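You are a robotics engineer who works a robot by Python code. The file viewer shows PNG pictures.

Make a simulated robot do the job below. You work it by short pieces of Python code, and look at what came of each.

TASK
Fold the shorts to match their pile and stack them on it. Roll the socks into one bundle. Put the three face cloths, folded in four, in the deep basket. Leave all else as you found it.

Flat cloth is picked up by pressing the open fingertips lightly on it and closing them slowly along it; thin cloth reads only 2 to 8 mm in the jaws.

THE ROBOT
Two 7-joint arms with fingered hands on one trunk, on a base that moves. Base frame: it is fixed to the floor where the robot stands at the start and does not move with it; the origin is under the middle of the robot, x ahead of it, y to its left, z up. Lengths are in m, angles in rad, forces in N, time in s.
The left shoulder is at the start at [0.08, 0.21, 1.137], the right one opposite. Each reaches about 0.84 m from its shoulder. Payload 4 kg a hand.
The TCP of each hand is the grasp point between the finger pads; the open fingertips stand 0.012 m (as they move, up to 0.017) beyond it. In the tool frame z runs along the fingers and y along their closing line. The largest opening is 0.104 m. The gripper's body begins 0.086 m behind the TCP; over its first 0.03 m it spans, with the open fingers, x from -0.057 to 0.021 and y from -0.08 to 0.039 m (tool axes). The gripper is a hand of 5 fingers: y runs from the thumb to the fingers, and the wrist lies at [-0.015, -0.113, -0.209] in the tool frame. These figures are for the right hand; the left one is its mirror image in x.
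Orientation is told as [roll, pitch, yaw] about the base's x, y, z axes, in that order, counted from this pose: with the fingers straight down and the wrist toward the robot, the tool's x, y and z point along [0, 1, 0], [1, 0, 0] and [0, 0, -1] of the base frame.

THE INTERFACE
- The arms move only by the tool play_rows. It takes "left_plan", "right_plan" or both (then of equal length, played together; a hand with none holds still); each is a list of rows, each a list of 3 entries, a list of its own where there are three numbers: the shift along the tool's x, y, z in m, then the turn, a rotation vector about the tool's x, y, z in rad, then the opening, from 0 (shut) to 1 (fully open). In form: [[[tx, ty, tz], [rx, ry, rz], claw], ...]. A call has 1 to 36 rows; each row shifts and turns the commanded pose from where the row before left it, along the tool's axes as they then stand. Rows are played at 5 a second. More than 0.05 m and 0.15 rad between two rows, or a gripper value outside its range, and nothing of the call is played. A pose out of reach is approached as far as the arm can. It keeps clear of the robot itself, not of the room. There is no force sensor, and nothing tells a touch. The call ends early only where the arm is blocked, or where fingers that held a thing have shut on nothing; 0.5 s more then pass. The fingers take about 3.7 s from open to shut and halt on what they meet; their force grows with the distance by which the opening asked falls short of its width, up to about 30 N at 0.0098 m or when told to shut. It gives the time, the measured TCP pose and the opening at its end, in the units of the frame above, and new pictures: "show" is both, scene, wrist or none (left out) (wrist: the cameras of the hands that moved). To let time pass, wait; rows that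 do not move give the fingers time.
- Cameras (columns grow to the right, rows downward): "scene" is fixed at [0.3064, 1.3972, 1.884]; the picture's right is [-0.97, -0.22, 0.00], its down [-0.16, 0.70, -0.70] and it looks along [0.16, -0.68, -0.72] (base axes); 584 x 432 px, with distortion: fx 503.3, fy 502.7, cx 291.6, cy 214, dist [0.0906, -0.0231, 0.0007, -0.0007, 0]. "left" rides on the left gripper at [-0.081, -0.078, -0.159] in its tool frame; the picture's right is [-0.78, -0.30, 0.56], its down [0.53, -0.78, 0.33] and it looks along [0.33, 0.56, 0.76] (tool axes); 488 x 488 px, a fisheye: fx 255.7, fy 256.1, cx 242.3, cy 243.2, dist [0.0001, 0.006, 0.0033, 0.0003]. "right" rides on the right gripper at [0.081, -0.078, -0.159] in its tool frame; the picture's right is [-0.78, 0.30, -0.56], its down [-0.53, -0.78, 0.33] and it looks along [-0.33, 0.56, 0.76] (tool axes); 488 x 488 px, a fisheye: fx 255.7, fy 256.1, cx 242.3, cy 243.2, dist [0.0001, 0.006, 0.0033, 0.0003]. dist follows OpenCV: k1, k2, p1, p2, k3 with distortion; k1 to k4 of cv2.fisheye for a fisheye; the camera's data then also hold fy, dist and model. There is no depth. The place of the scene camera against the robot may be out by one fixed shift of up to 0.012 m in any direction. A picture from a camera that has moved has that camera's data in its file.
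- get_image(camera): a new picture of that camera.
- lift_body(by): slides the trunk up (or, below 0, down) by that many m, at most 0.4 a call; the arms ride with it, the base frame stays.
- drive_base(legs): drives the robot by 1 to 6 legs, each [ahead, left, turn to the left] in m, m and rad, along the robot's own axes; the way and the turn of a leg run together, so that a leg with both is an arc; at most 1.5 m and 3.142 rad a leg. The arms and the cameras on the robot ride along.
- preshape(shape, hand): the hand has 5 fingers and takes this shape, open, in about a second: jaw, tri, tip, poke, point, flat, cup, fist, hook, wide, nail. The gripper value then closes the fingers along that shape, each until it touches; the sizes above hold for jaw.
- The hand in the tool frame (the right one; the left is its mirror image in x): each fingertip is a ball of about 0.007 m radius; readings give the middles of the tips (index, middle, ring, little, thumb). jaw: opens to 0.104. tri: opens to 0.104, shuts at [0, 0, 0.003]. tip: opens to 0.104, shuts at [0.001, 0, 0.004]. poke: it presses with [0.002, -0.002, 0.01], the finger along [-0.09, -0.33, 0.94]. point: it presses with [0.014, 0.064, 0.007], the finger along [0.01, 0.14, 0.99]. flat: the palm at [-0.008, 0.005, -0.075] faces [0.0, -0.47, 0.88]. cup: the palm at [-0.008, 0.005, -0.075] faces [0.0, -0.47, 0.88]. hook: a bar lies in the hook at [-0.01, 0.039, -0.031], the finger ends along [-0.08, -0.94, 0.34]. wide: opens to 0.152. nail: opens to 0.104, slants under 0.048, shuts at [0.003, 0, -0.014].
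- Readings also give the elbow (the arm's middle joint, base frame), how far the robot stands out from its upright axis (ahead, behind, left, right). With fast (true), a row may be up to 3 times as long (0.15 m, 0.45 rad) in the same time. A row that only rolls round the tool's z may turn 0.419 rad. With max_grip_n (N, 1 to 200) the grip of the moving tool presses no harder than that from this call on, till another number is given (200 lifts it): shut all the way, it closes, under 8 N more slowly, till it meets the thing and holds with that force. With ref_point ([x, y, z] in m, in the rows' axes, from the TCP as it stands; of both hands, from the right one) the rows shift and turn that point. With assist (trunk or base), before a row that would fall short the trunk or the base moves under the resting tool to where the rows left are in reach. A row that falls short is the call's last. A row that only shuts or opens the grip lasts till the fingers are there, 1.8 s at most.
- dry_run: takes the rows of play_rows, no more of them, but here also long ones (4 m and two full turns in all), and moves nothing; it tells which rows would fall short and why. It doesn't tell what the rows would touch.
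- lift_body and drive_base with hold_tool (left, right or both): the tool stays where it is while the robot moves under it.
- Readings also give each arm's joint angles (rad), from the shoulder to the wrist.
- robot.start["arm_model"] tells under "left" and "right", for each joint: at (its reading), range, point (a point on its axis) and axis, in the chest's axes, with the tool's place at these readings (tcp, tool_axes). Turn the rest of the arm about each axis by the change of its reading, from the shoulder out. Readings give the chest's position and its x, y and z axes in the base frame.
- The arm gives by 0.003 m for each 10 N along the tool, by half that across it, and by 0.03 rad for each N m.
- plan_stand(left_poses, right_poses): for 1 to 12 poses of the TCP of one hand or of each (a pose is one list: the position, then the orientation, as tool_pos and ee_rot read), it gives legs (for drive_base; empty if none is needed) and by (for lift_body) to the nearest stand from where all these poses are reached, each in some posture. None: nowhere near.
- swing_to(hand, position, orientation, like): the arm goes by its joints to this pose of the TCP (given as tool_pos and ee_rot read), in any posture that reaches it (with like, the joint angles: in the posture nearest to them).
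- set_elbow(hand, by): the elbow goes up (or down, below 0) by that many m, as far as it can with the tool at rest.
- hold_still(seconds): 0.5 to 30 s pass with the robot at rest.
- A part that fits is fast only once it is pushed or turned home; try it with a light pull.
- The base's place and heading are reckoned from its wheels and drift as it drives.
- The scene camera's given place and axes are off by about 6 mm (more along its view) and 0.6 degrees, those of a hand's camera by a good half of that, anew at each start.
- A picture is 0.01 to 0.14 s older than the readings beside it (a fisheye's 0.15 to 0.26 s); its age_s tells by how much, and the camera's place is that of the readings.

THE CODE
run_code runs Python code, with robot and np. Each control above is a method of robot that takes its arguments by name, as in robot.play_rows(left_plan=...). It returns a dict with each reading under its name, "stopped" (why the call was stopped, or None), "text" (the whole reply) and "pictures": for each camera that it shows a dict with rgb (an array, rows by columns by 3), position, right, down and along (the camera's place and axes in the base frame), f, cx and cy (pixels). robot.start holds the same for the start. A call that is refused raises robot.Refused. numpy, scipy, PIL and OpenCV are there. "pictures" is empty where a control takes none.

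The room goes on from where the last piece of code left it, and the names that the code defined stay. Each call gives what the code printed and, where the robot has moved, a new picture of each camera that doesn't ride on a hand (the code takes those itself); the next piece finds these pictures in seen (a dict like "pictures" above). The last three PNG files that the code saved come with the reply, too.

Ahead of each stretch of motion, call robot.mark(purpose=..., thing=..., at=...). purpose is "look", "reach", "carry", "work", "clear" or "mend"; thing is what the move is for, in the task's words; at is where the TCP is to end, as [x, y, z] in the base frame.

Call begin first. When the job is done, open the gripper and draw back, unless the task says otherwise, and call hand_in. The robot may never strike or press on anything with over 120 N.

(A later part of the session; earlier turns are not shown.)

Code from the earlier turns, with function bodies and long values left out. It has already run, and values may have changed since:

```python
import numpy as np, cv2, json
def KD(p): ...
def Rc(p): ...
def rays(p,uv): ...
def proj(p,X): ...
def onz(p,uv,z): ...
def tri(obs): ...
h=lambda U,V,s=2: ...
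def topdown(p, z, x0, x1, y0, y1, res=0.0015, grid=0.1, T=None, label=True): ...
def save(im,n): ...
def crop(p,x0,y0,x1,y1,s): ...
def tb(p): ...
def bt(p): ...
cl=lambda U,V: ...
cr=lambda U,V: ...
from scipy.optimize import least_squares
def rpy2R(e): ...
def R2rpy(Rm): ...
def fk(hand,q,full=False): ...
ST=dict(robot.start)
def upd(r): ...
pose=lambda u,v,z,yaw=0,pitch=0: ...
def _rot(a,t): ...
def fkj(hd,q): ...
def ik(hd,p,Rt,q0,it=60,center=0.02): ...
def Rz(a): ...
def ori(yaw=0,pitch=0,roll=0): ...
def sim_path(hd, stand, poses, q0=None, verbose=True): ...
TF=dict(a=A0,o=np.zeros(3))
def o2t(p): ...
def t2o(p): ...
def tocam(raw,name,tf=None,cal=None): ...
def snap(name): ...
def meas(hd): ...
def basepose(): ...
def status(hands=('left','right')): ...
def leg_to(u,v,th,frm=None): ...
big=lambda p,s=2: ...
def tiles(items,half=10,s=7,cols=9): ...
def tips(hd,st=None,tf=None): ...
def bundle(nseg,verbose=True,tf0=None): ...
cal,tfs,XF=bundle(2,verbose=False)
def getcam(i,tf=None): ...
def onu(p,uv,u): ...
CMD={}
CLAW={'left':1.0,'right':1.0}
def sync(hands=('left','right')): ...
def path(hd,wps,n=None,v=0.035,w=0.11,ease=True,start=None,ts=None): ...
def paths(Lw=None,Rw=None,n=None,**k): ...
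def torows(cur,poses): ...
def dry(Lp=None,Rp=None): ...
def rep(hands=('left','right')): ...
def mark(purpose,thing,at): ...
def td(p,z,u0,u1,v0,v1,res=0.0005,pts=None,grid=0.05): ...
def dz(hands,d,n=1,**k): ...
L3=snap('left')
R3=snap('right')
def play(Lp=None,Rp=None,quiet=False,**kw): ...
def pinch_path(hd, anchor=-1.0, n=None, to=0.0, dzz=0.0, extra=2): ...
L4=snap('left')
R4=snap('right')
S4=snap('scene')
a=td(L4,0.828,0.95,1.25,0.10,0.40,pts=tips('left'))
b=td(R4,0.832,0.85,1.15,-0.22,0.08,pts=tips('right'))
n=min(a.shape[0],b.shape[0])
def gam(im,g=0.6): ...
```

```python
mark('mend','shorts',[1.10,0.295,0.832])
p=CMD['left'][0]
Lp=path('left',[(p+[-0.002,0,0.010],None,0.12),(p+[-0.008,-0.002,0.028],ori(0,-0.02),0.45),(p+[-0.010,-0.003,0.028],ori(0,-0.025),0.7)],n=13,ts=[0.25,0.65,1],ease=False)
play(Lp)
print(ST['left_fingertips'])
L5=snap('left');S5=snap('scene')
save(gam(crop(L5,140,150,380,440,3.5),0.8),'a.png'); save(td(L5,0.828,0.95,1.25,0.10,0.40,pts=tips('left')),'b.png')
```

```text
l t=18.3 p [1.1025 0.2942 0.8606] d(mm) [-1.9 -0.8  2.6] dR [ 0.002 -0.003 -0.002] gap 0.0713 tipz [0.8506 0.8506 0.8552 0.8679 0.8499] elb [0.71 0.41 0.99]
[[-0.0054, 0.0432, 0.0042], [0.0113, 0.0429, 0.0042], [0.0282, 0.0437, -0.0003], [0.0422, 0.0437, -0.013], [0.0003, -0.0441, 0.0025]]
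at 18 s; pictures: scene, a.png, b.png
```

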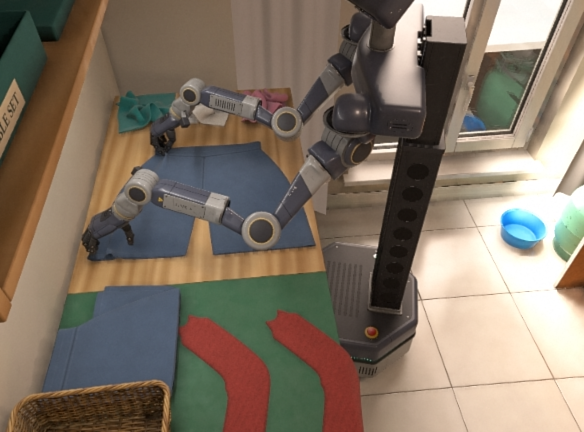

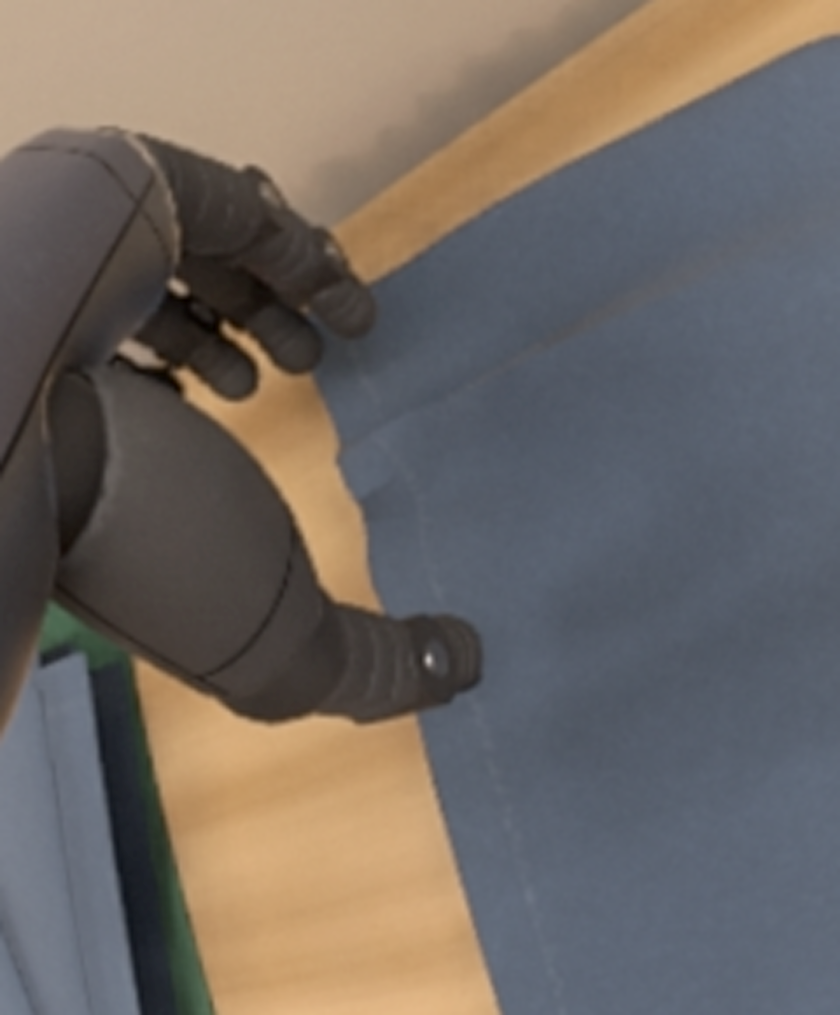

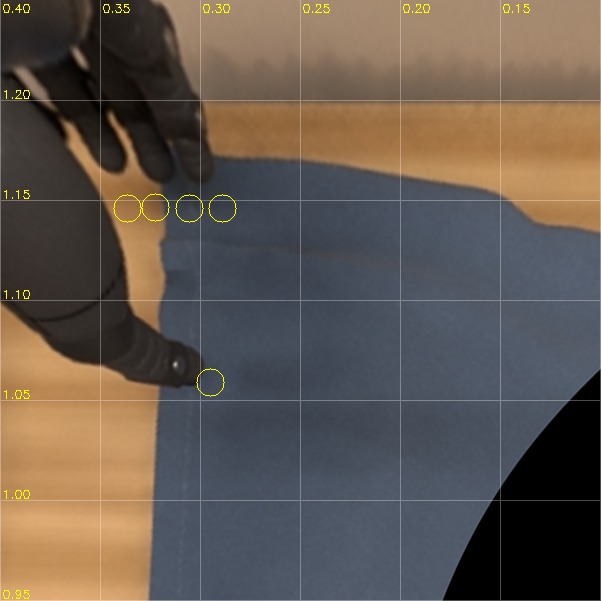

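```python
mark('mend','shorts',[1.123,0.289,0.832])
play(path('left',[((1.123,0.289,0.846),None,0.6),((1.123,0.289,0.829),None,0.6)],n=5))
print(ST['left_fingertips'])
pp=pinch_path('left',anchor=0)
play(pp[:8],max_grip_n=10); print(ST['left_fingertips']); La=snap('left')
play(pp[8:],max_grip_n=10); print(ST['left_fingertips']); Lb=snap('left')
save(np.hstack([gam(crop(La,160,180,340,400,3.5),0.7),gam(crop(Lb,160,180,340,400,3.5),0.7)]),'a.png')
```

```text
l t=19.7 p [1.1219 0.2878 0.8341] d(mm) [-1.1 -1.2  5.1] dR [ 0.002 -0.003 -0.004] gap 0.0617 tipz [0.8243 0.8249 0.8286 0.8399 0.8228] elb [0.72 0.39 0.99]
[[-0.0063, 0.0386, 0.0039], [0.0102, 0.0379, 0.0033], [0.0286, 0.0399, -0.0003], [0.0423, 0.041, -0.0116], [0.0002, -0.0385, 0.0032]]
l t=22.8 p [1.1214 0.2881 0.8327] d(mm) [-1.6 -0.9  3.7] dR [ 0.002 -0.005 -0.002] gap 0.0231 tipz [0.824  0.8224 0.826  0.8389 0.8243] elb [0.72 0.39 0.99]
[[-0.006, 0.0155, 0.0022], [0.0107, 0.0188, 0.0039], [0.0289, 0.015, 0.0002], [0.0431, 0.017, -0.0126], [-0.0007, -0.0109, 0.0011]]
l t=25.2 p [1.1209 0.2878 0.833 ] d(mm) [-2.1 -1.2  4. ] dR [-0.    -0.005 -0.004] gap 0.0129 tipz [0.8242 0.8244 0.8263 0.8379 0.8261] elb [0.72 0.39 0.99]
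[[-0.0061, 0.0109, 0.0021], [0.011, 0.0129, 0.002], [0.0282, 0.0101, 0.0], [0.0424, 0.0121, -0.0115], [-0.0012, -0.0044, -0.0002]]
at 25 s; pictures: scene, a.png
```

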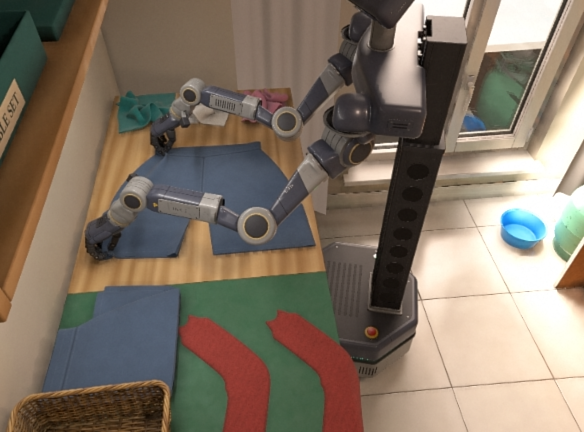

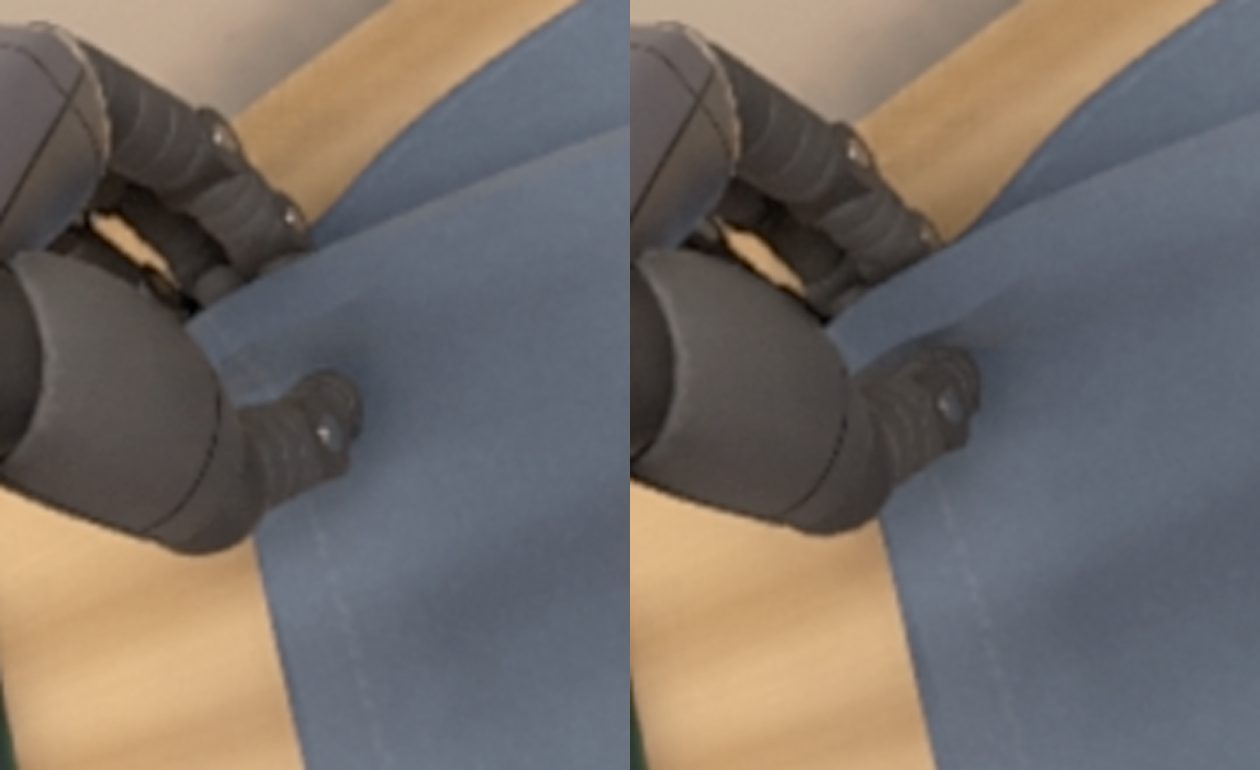

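```python
mark('work','shorts',[0.66,0.289,0.85])
Lp,Rp=paths([((1.10,0.290,0.875),ori(0,-0.15),0),((1.04,0.292,0.925),ori(0,-0.4),0)],[((0.985,-0.114,0.858),ori(0,-0.15),0),((0.96,-0.114,0.885),ori(0,-0.4),0)],n=8)
play(Lp,Rp,max_grip_n=12); status()
L6=snap('left');R6=snap('right');S6=snap('scene')
save(gam(big(L6),0.8),'a.png');save(gam(big(R6),0.8),'b.png');save(crop(S6,60,60,340,300,4),'c.png')
```

```text
l t=27.3 p [1.0385 0.2914 0.9271] d(mm) [-1.5 -0.6  2.1] dR [-0.002  0.    -0.002] gap 0.0073 tipz [0.9204 0.9219 0.9222 0.935  0.9176] elb [0.62 0.44 0.93]
r t=27.3 p [ 0.9588 -0.1147  0.8866] d(mm) [-1.2 -0.7  1.6] dR [ 0.005 -0.005  0.   ] gap 0.001 tipz [0.8794 0.8795 0.8804 0.8929 0.8819] elb [0.53 0.01 0.93]
t 27.3 stopped None base [ 0.3511  0.0893 -0.2699  1.1371]
  left [1.0385 0.2914 0.9271] rpy [-0.002 -0.4   -0.001] gap 0.0073 elbow [0.62 0.44 0.93] q [ 1.08  0.85 -1.04  1.67  0.34 -1.08  0.48]
  right [ 0.9588 -0.1147  0.8866] rpy [ 0.005 -0.405 -0.002] gap 0.001 elbow [0.53 0.01 0.93] q [-0.95  0.83  1.06  1.51 -0.22 -0.96 -0.57]
at 28 s; pictures: scene, a.png, b.png, c.png
```

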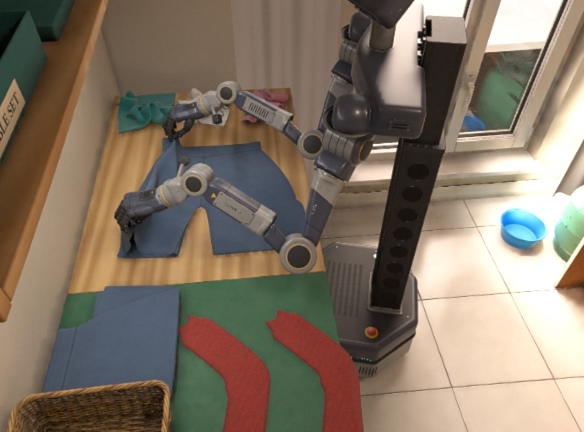

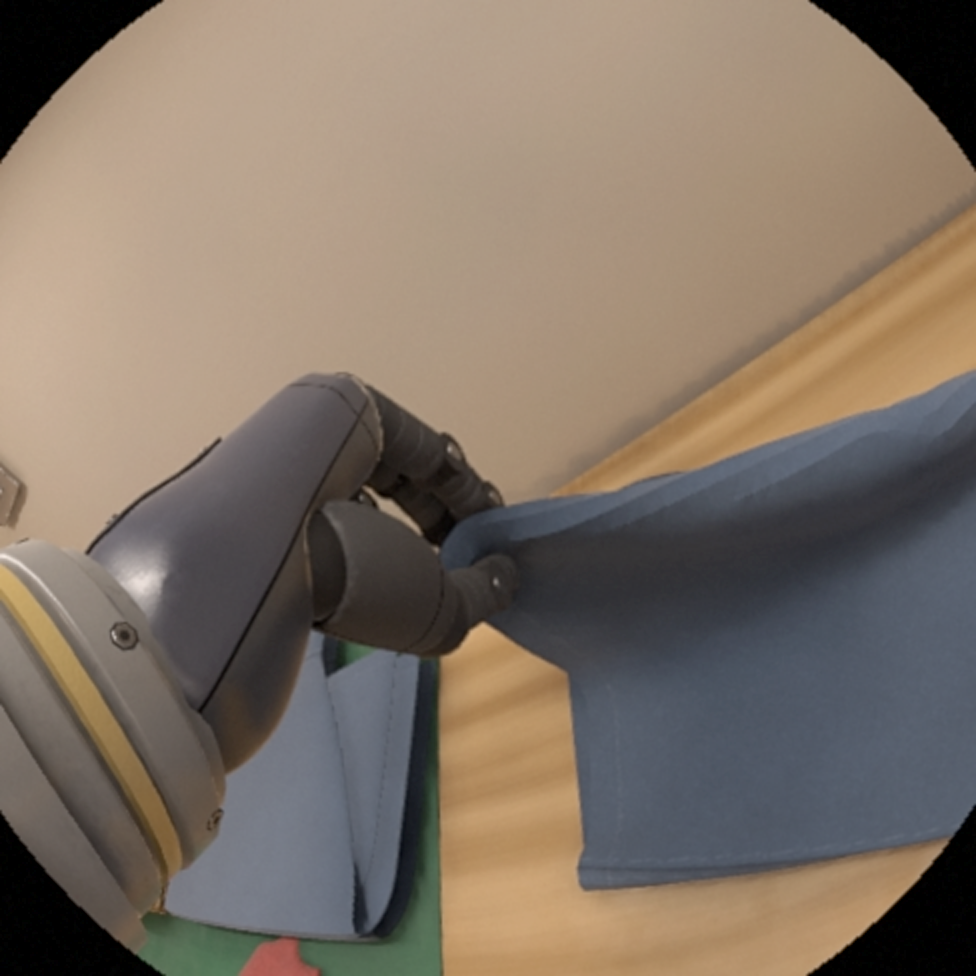

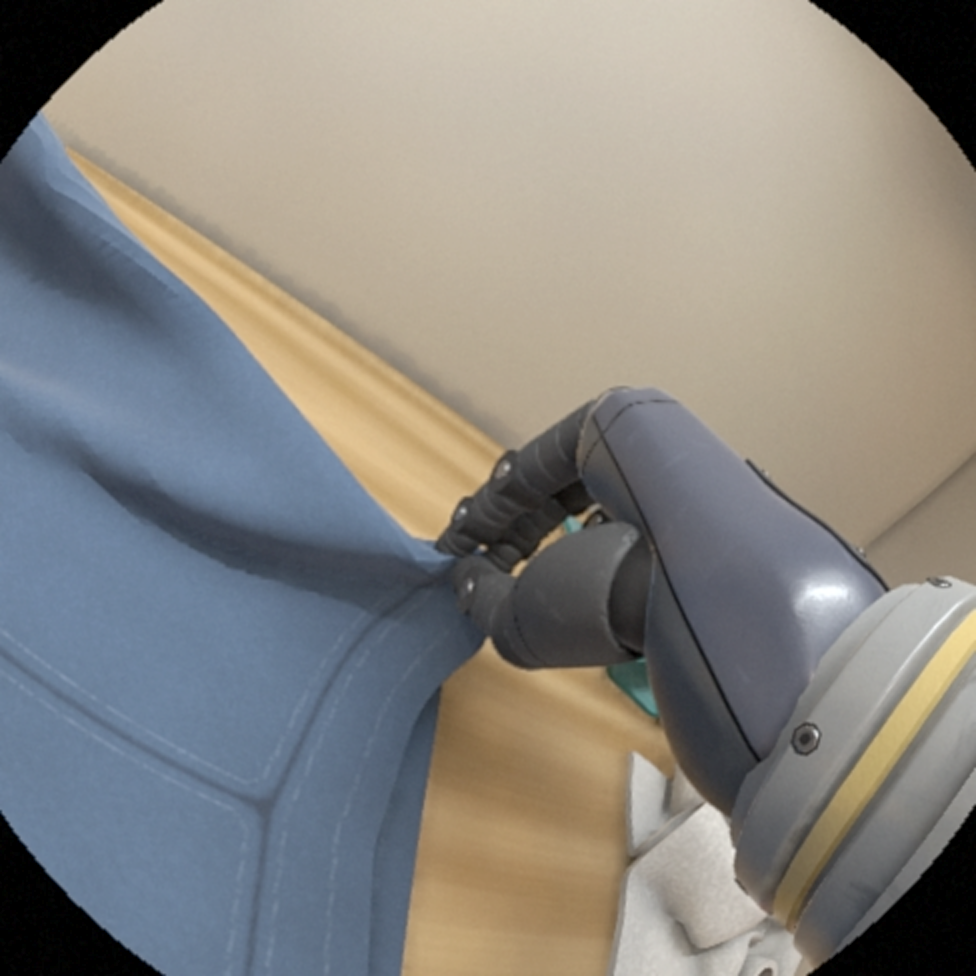

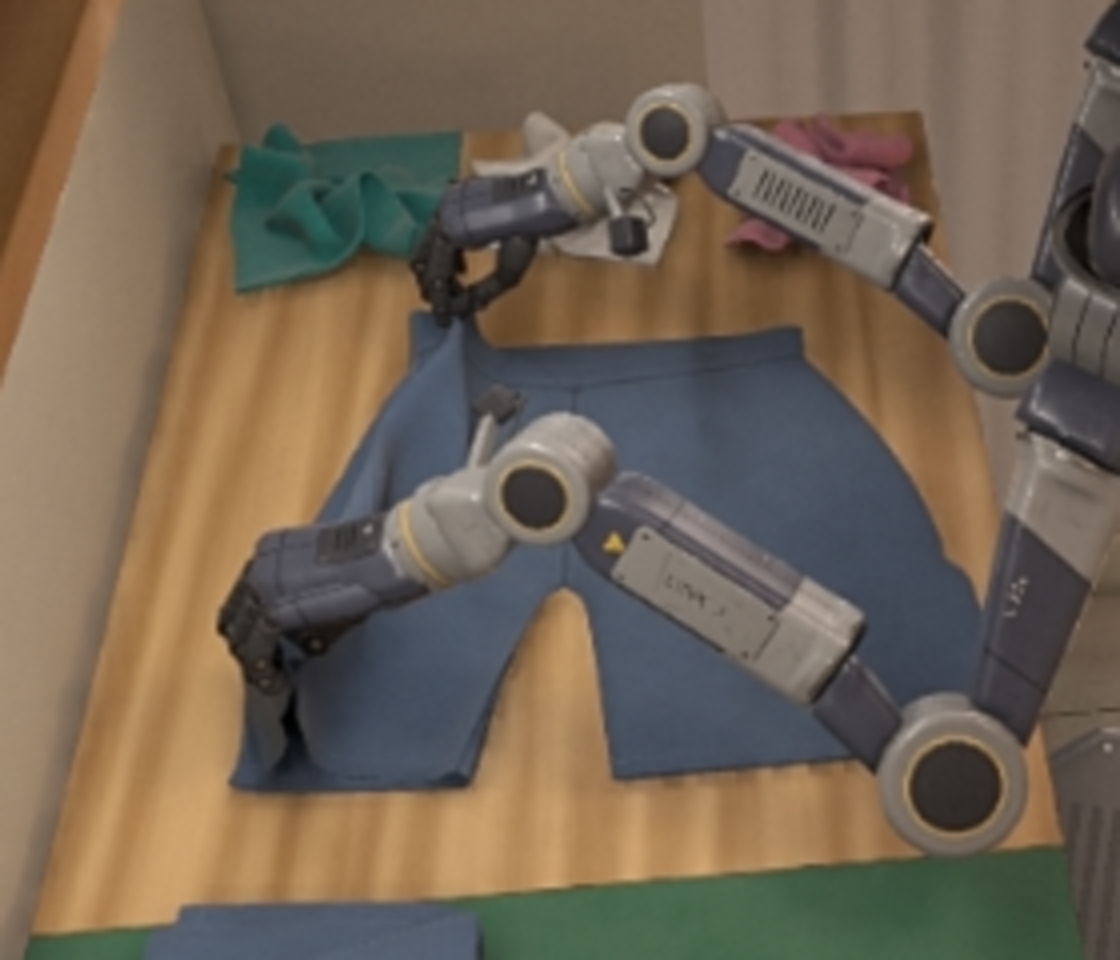

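```python
def resync(old):
    # keep the commanded-minus-measured offset over a move of base or trunk
    for hd in('left','right'):
        p,Rm=meas(hd); p0,R_0,c0,Rc0=old[hd]; D=Rm@R_0.T
        CMD[hd]=(p+D@(c0-p0),D@Rc0)
def keep(): return {hd:(*meas(hd),*CMD[hd]) for hd in('left','right')}
def lift(by,**k):
    old=keep(); r=upd(robot.lift_body(by=by,**k)); resync(old)
    if r['stopped']: print('!!!',r['stopped'])
def drive(targets,**k):
    old=keep(); legs=[]; frm=basepose()
    for t in targets: legs.append(leg_to(*t,frm=frm)); frm=np.array(list(t)+[0])
    r=upd(robot.drive_base(legs=legs,**k)); resync(old)
    if r['stopped']: print('!!!',r['stopped'],r['text'])
    extra=[k_ for k_ in r if k_ not in robot.start and 'allow a turn' not in k_]
    if extra: print({k_:r[k_] for k_ in extra})
lift(0.05)
drive([(0.171,-0.097,0.03)]); status()
L7=snap('left');R7=snap('right');S7=snap('scene')
save(gam(big(L7),0.8),'a.png');save(gam(big(R7),0.8),'b.png');save(crop(S7,60,60,340,300,4),'c.png')
```

```text
t 31.7 stopped None base [ 0.1744 -0.0977  0.0211  1.1867]
  left [0.7766 0.2955 0.9769] rpy [-0.002 -0.398  0.289] gap 0.0073 elbow [0.34 0.32 0.98] q [ 1.07  0.85 -1.04  1.67  0.35 -1.09  0.48]
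  right [ 0.8155 -0.1156  0.9366] rpy [ 0.003 -0.4    0.287] gap 0.001 elbow [ 0.37 -0.12  0.98] q [-0.95  0.83  1.07  1.51 -0.23 -0.97 -0.57]
at 32 s; pictures: scene, a.png, b.png, c.png
```

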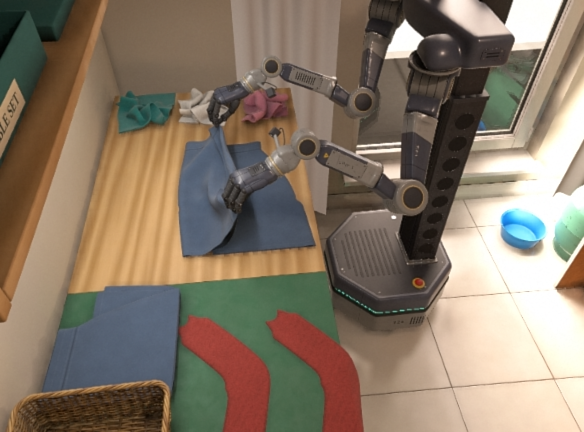

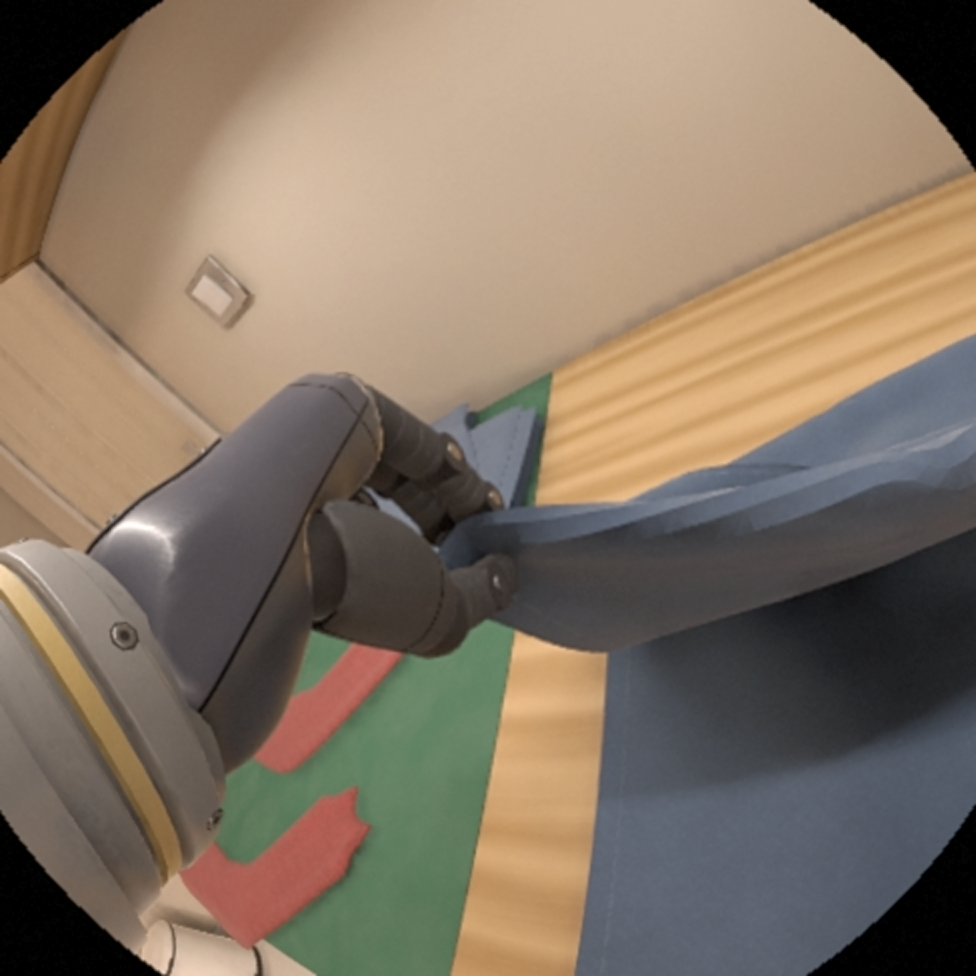

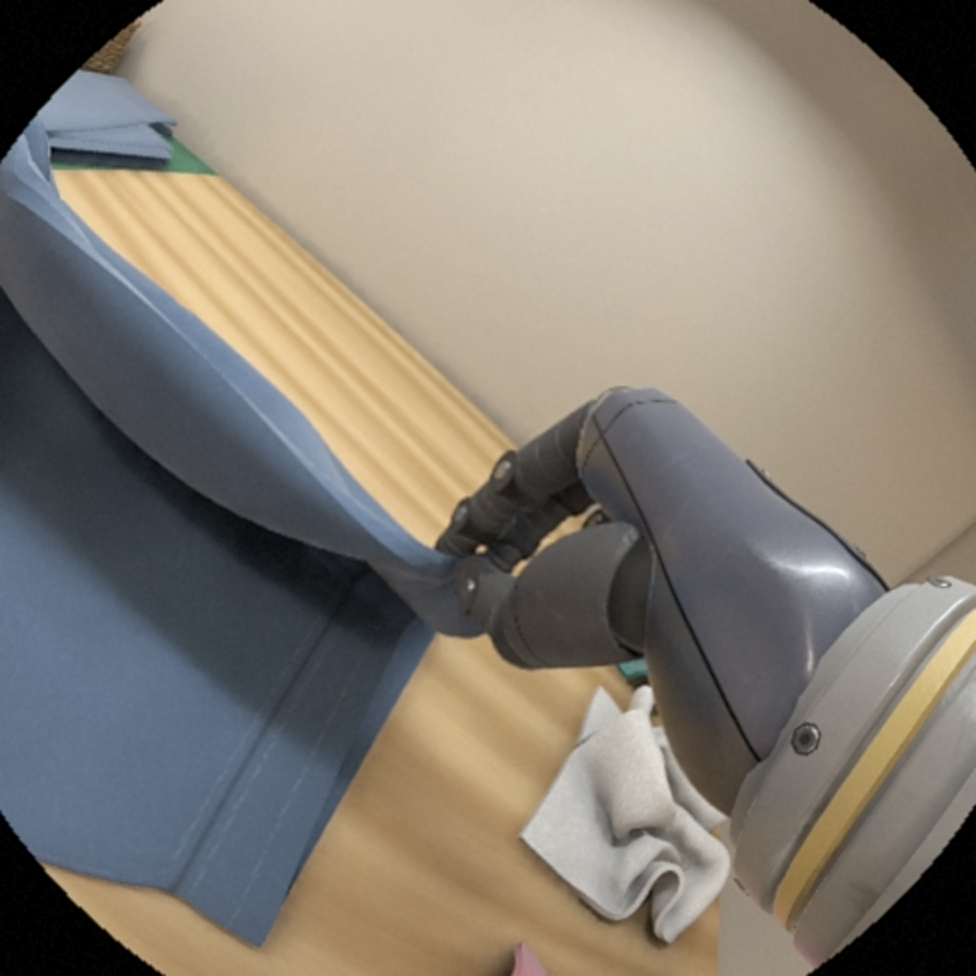

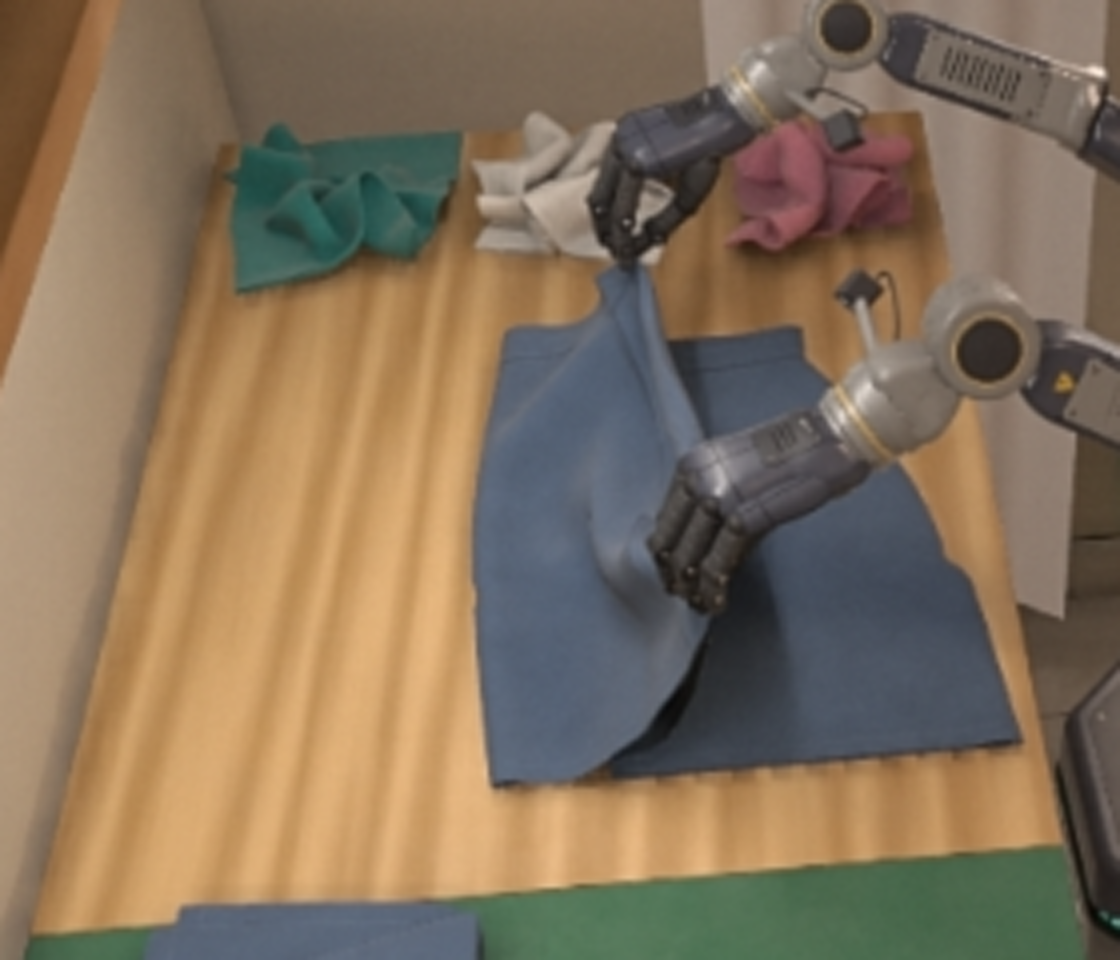

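```python
for uv in[(128,32),(75,150),(40,258),(0,280)]: print(onu(L7,h(*uv),1.22))
Lp,Rp=paths([((0.70,0.293,0.925),ori(0.2,-0.55),0),((0.640,0.292,0.868),ori(0.1,-0.65),0)],[((0.765,-0.115,0.90),ori(0.2,-0.55),0),((0.728,-0.114,0.858),ori(0.1,-0.65),0)],n=9)
if dry(Lp,Rp):
    play(Lp,Rp); status()
    L8=snap('left');R8=snap('right');S8=snap('scene')
    save(gam(big(L8),0.8),'a.png');save(gam(big(R8),0.8),'b.png');save(crop(S8,140,90,360,290,5),'c.png')
```

```text
[[1.22   0.5148 1.5246]]
[[1.22   0.7165 1.5227]]
[[1.22   0.9618 1.5228]]
[[1.22   1.1128 1.6177]]
DRY: every row is in reach
l t=35.2 p [0.6387 0.2915 0.8696] d(mm) [-1.3 -0.5  1.6] dR [-0.002  0.001  0.   ] gap 0.0073 tipz [0.8658 0.867  0.8661 0.8779 0.8595] elb [0.25 0.05 0.89]
r t=35.2 p [ 0.7267 -0.1149  0.8594] d(mm) [-1.3 -0.9  1.4] dR [ 0.002  0.001 -0.001] gap 0.001 tipz [0.8551 0.8556 0.8541 0.8654 0.8549] elb [ 0.21 -0.16  0.92]
t 35.2 stopped None base [ 0.1744 -0.0977  0.0211  1.1866]
  left [0.6387 0.2915 0.8696] rpy [-0.003 -0.649  0.102] gap 0.0073 elbow [0.25 0.05 0.89] q [ 1.78 -0.19 -0.89  1.87  0.93 -0.95 -1.12]
  right [ 0.7267 -0.1149  0.8594] rpy [ 0.003 -0.649  0.097] gap 0.001 elbow [ 0.21 -0.16  0.92] q [-1.74  0.51  1.65  1.68 -0.4  -0.33 -0.1 ]
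at 35 s; pictures: scene, a.png, b.png, c.png
```

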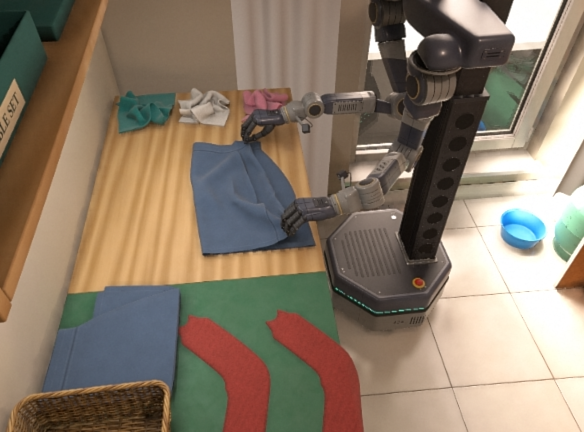

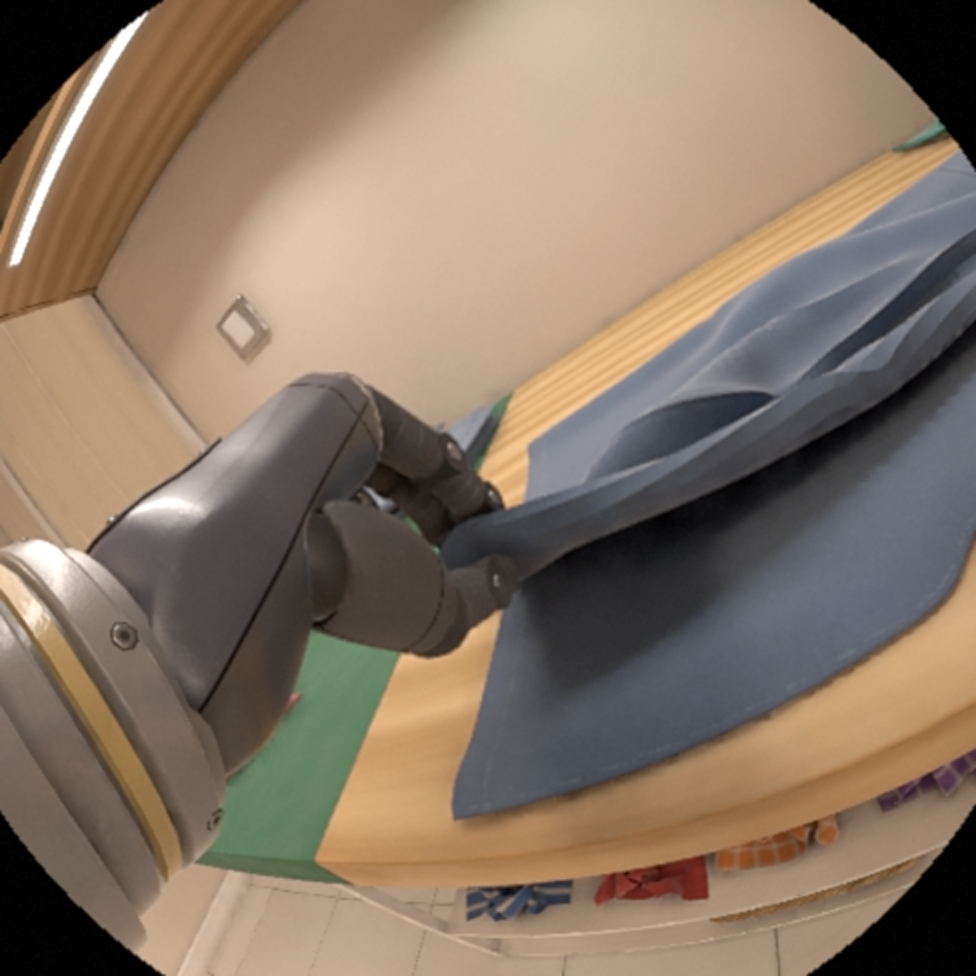

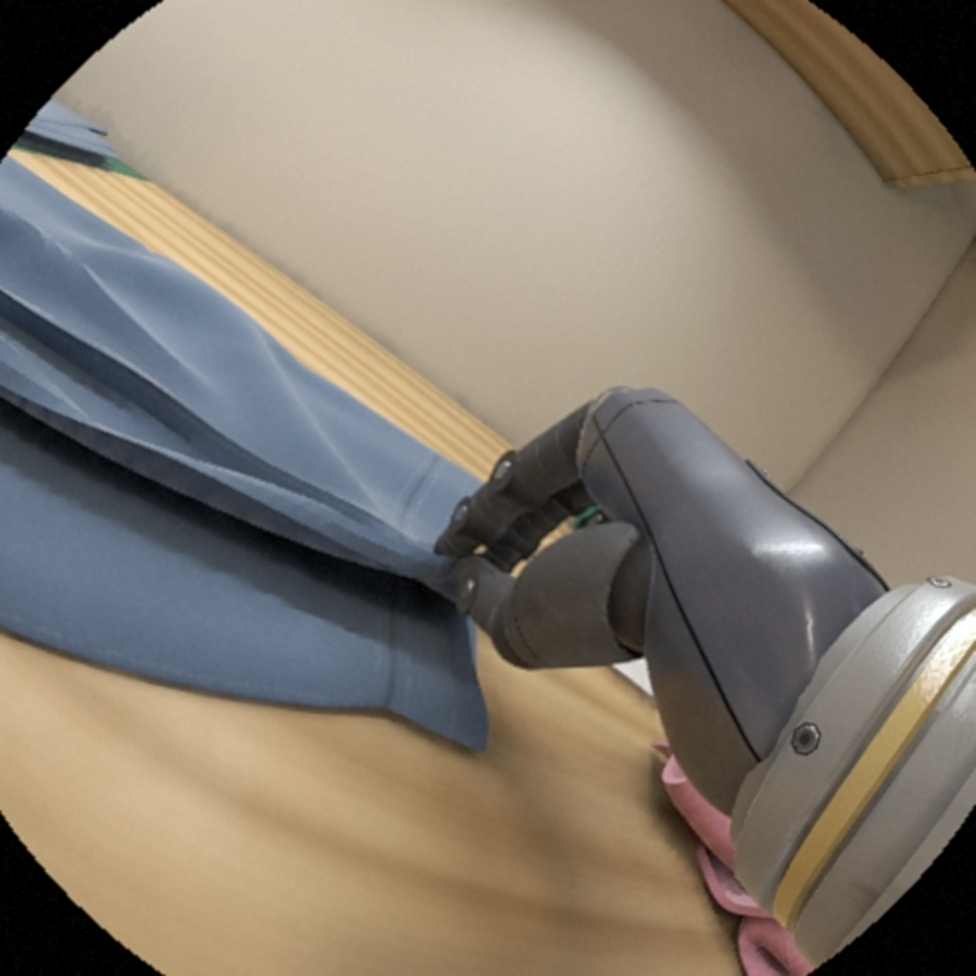

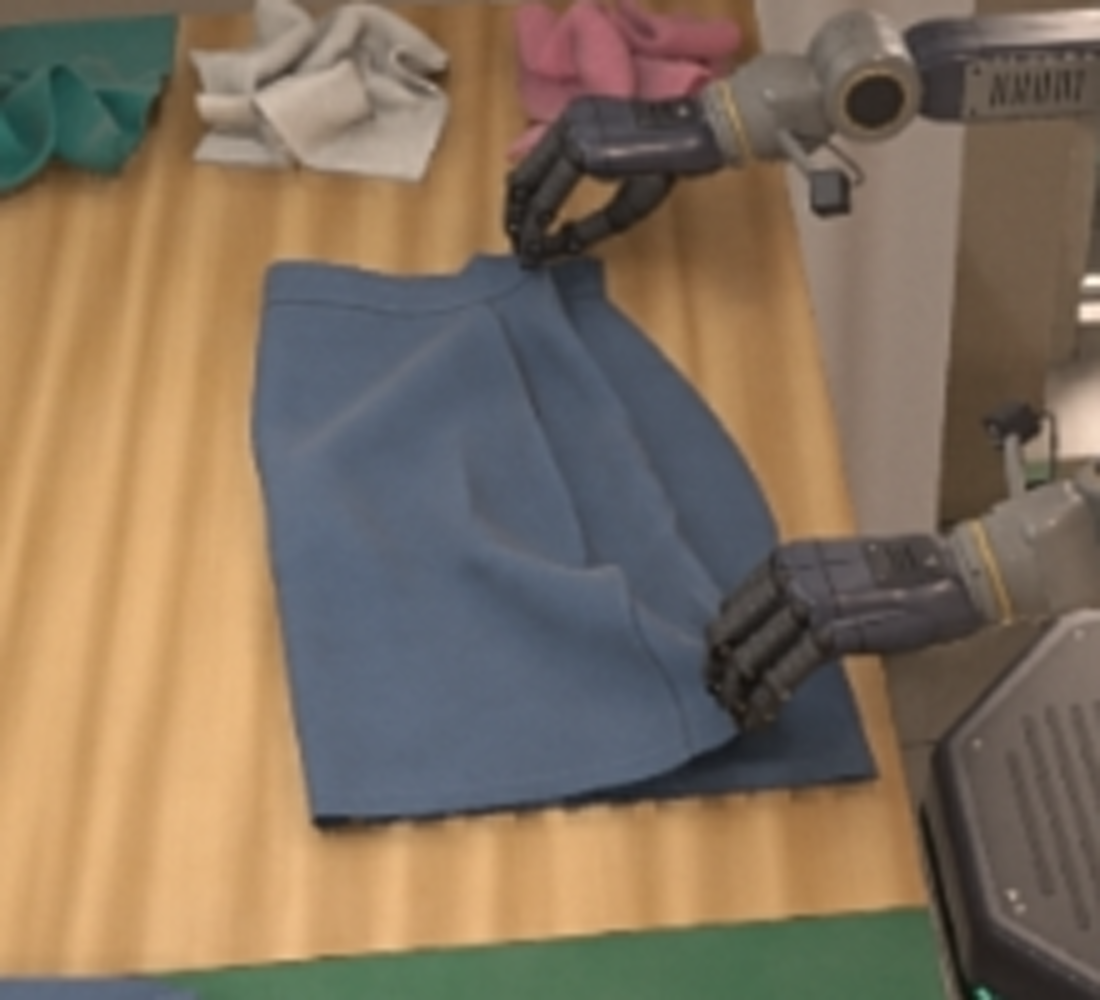

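```python
mark('clear','shorts',[0.66,0.292,0.92])
Lp,Rp=paths([((0.638,0.292,0.858),None,0.12),((0.632,0.292,0.862),None,0.32),((0.615,0.294,0.895),ori(0.1,-0.45),0.45),((0.65,0.296,0.925),ori(0.1,-0.1),0.45)],
            [((0.727,-0.114,0.850),None,0.12),((0.722,-0.114,0.854),None,0.32),((0.705,-0.114,0.89),ori(0.1,-0.45),0.45),((0.735,-0.114,0.925),ori(0.0,-0.1),0.45)],n=16,ts=[0.2,0.42,0.7,1],ease=False)
if dry(Lp,Rp):
    play(Lp,Rp); status()
    L9=snap('left');R9=snap('right');S9=snap('scene')
    save(gam(big(L9),0.8),'a.png');save(gam(big(R9),0.8),'b.png');save(crop(S9,140,90,360,290,5),'c.png')
```

```text
DRY: every row is in reach
l t=39.6 p [0.6489 0.2959 0.9267] d(mm) [-1.1 -0.1  1.7] dR [-0.     0.002 -0.001] gap 0.0459 tipz [0.9182 0.9191 0.9225 0.9344 0.9138] elb [0.29 0.26 0.93]
r t=39.6 p [ 0.7347 -0.1153  0.9259] d(mm) [-0.3 -1.3  0.9] dR [ 0.007 -0.005  0.007] gap 0.0452 tipz [0.9185 0.9178 0.9219 0.9339 0.9126] elb [ 0.32 -0.05  1.03]
t 39.6 stopped None base [ 0.1744 -0.0977  0.0211  1.1868]
  left [0.6489 0.2959 0.9267] rpy [-0.    -0.098  0.099] gap 0.0459 elbow [0.29 0.26 0.93] q [ 1.2   0.57 -0.79  1.87  0.57 -1.49 -0.07]
  right [ 0.7347 -0.1153  0.9259] rpy [ 0.007 -0.105  0.006] gap 0.0452 elbow [ 0.32 -0.05  1.03] q [-1.23  1.05  1.29  1.62 -0.86 -1.11 -0.25]
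at 40 s; pictures: scene, a.png, b.png, c.png
```

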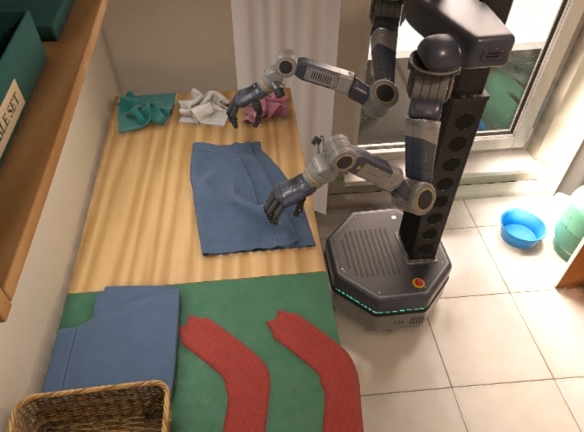

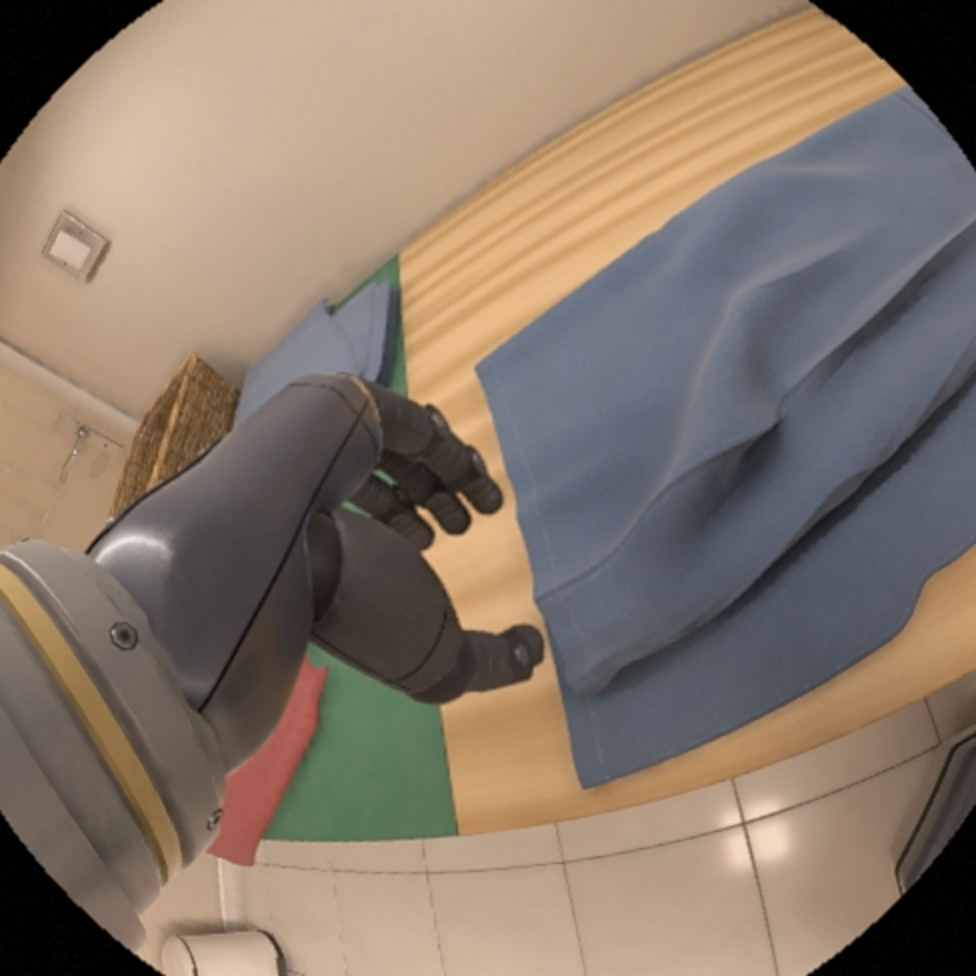

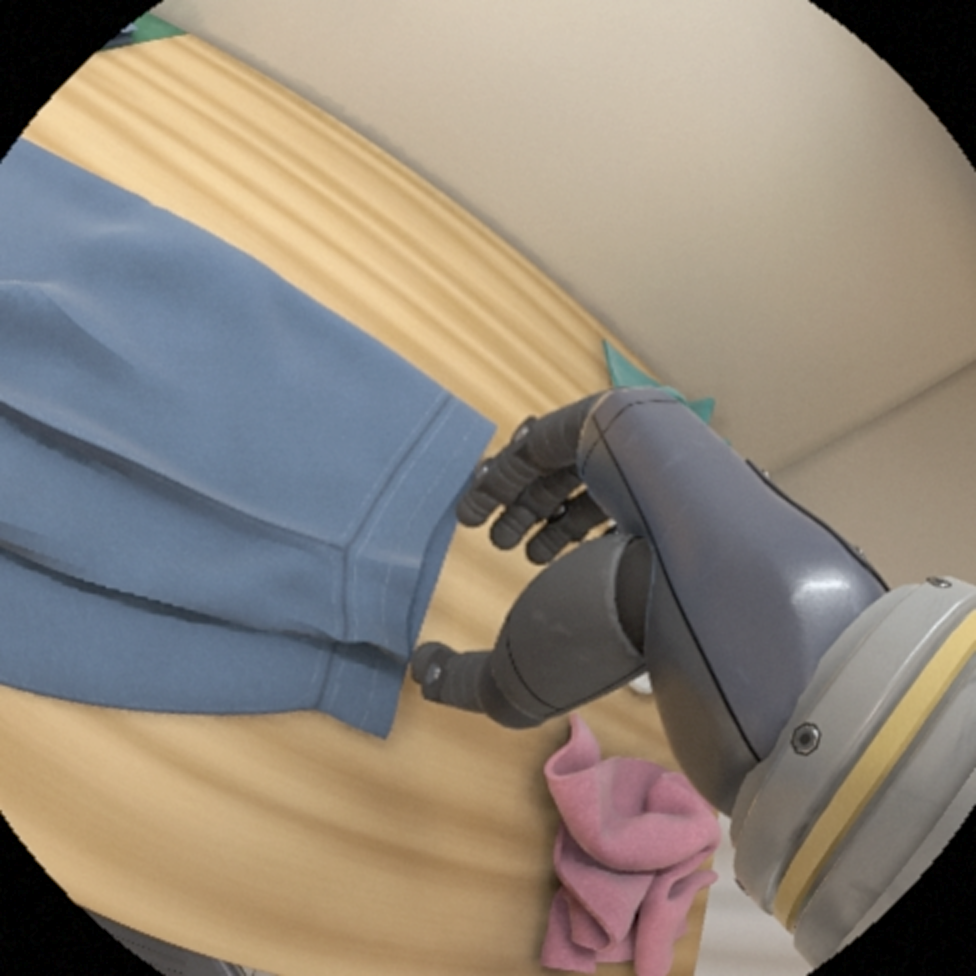

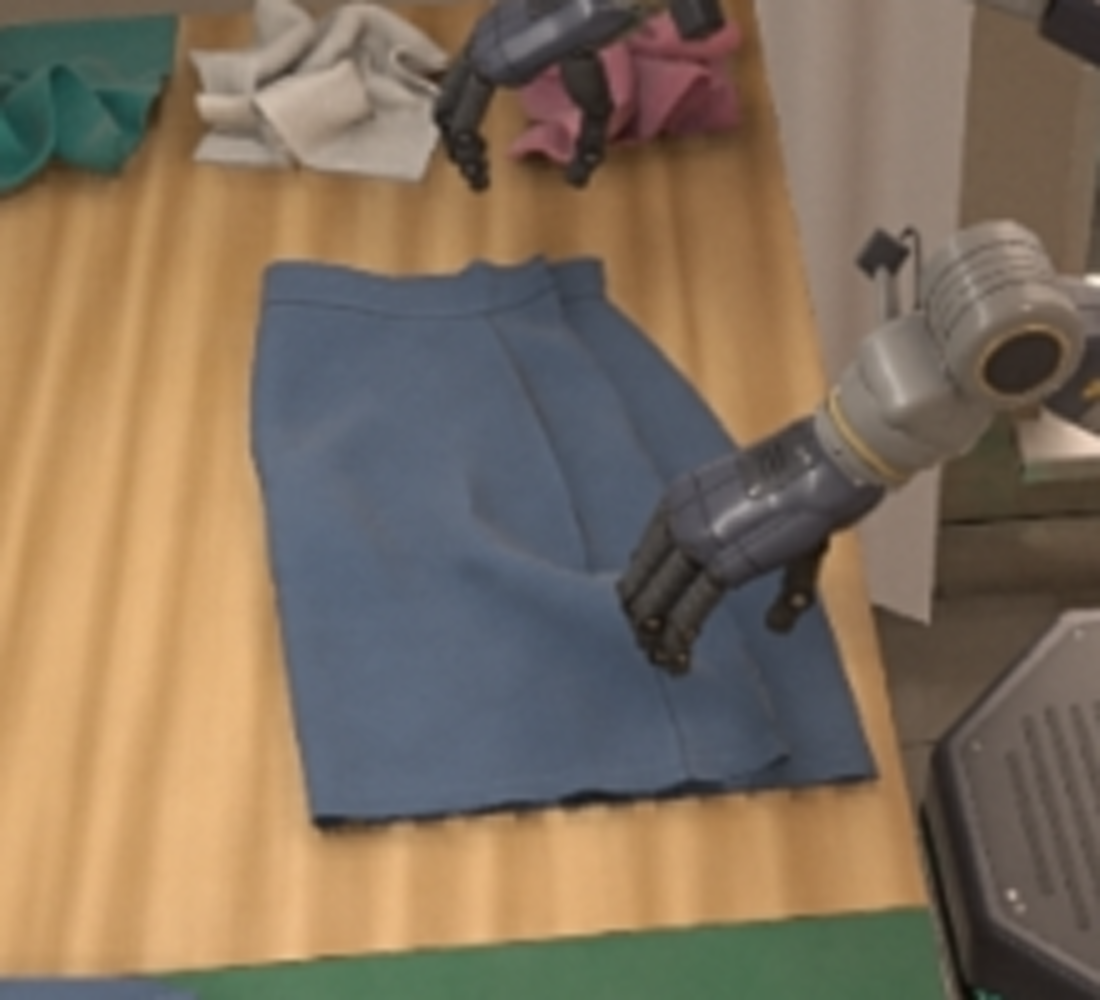

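```python
def register(obs,apply=True):
    # obs: (picture, uv, known table point)
    def res(x):
        tf=dict(a=TF['a']+x[2],o=TF['o']+np.r_[x[:2],0]); r=[]
        for p,uv,X in obs: r+=list(proj(tocam(p['raw'],p['name'],tf=tf),X)[0]-uv)
        return np.r_[r,x/0.03]
    s=least_squares(res,np.zeros(3),loss='soft_l1',x_scale=0.01); print('reg',s.x,'res',s.fun[:-3].round(1))
    if apply: settf(dict(a=TF['a']+s.x[2],o=TF['o']+np.r_[s.x[:2],0]))
def settf(tf):
    old={hd:(t2o(CMD[hd][0]),Rz(TF['a'])@CMD[hd][1]) for hd in CMD}
    TF.update(tf)
    for hd in CMD: CMD[hd]=(o2t(old[hd][0]),Rz(-TF['a'])@old[hd][1])
def re(p):
    q=tocam(p['raw'],p['name']); q['id']=p.get('id'); return q
obs=[(L9,h(457,835),XF['matn']),(L9,h(398,255),XF['matf']),(L9,h(583,789),XF['hno']),(R9,h(388,739),XF['wn']),(R9,h(188,35),XF['matf']),(R9,h(604,339),XF['gc'])]
save(tiles([(str(i),p['rgb'],uv) for i,(p,uv,X) in enumerate(obs)],cols=6),'c.png')
register(obs); L9=re(L9);R9=re(R9)
cs=lambda U,V,x0,y0,s:(x0+(U+.5)/s-.5,y0+(V+.5)/s-.5)
print('seam hem',tri([(L9,h(537,601)),(S9,cs(689,779,140,90,5))]))
print('seam notch',tri([(L9,h(781,418)),(S9,cs(592,573,140,90,5))]))
print('seam waist top',tri([(R9,h(420,566)),(S9,cs(478,261,140,90,5))]))
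print('seam waistband',tri([(R9,h(347,548)),(S9,cs(490,314,140,90,5))]))
print('fold waist',tri([(R9,h(496,427)),(S9,cs(268,265,140,90,5))]))
print('fold hem',tri([(L9,h(475,368)),(S9,cs(314,817,140,90,5))]))
save(td(L9,0.835,0.52,0.97,-0.05,0.45,res=0.0006),'a.png');save(td(R9,0.838,0.52,0.97,-0.25,0.25,res=0.0006),'b.png')
```

```text
reg [ 0.0069 -0.0052  0.0049] res [ 3.3 -0.2  0.2  0.5 -1.  -1.5  0.   2.5 -0.7 -0.8 -0.5 -0.6]
seam hem (array([0.6681, 0.3288, 0.8353]), [0.0004, 0.0004])
seam notch (array([0.7077, 0.162 , 0.8293]), [0.0051, 0.0051])
seam waist top (array([ 0.7674, -0.1203,  0.8521]), [0.0007, 0.0007])
seam waistband (array([ 0.7622, -0.0838,  0.8367]), [0.0003, 0.0003])
fold waist (array([ 0.9061, -0.143 ,  0.8403]), [0.0016, 0.0016])
fold hem (array([0.8713, 0.3344, 0.8356]), [0.0001, 0.0001])
at 40 s; pictures: c.png, a.png, b.png
```

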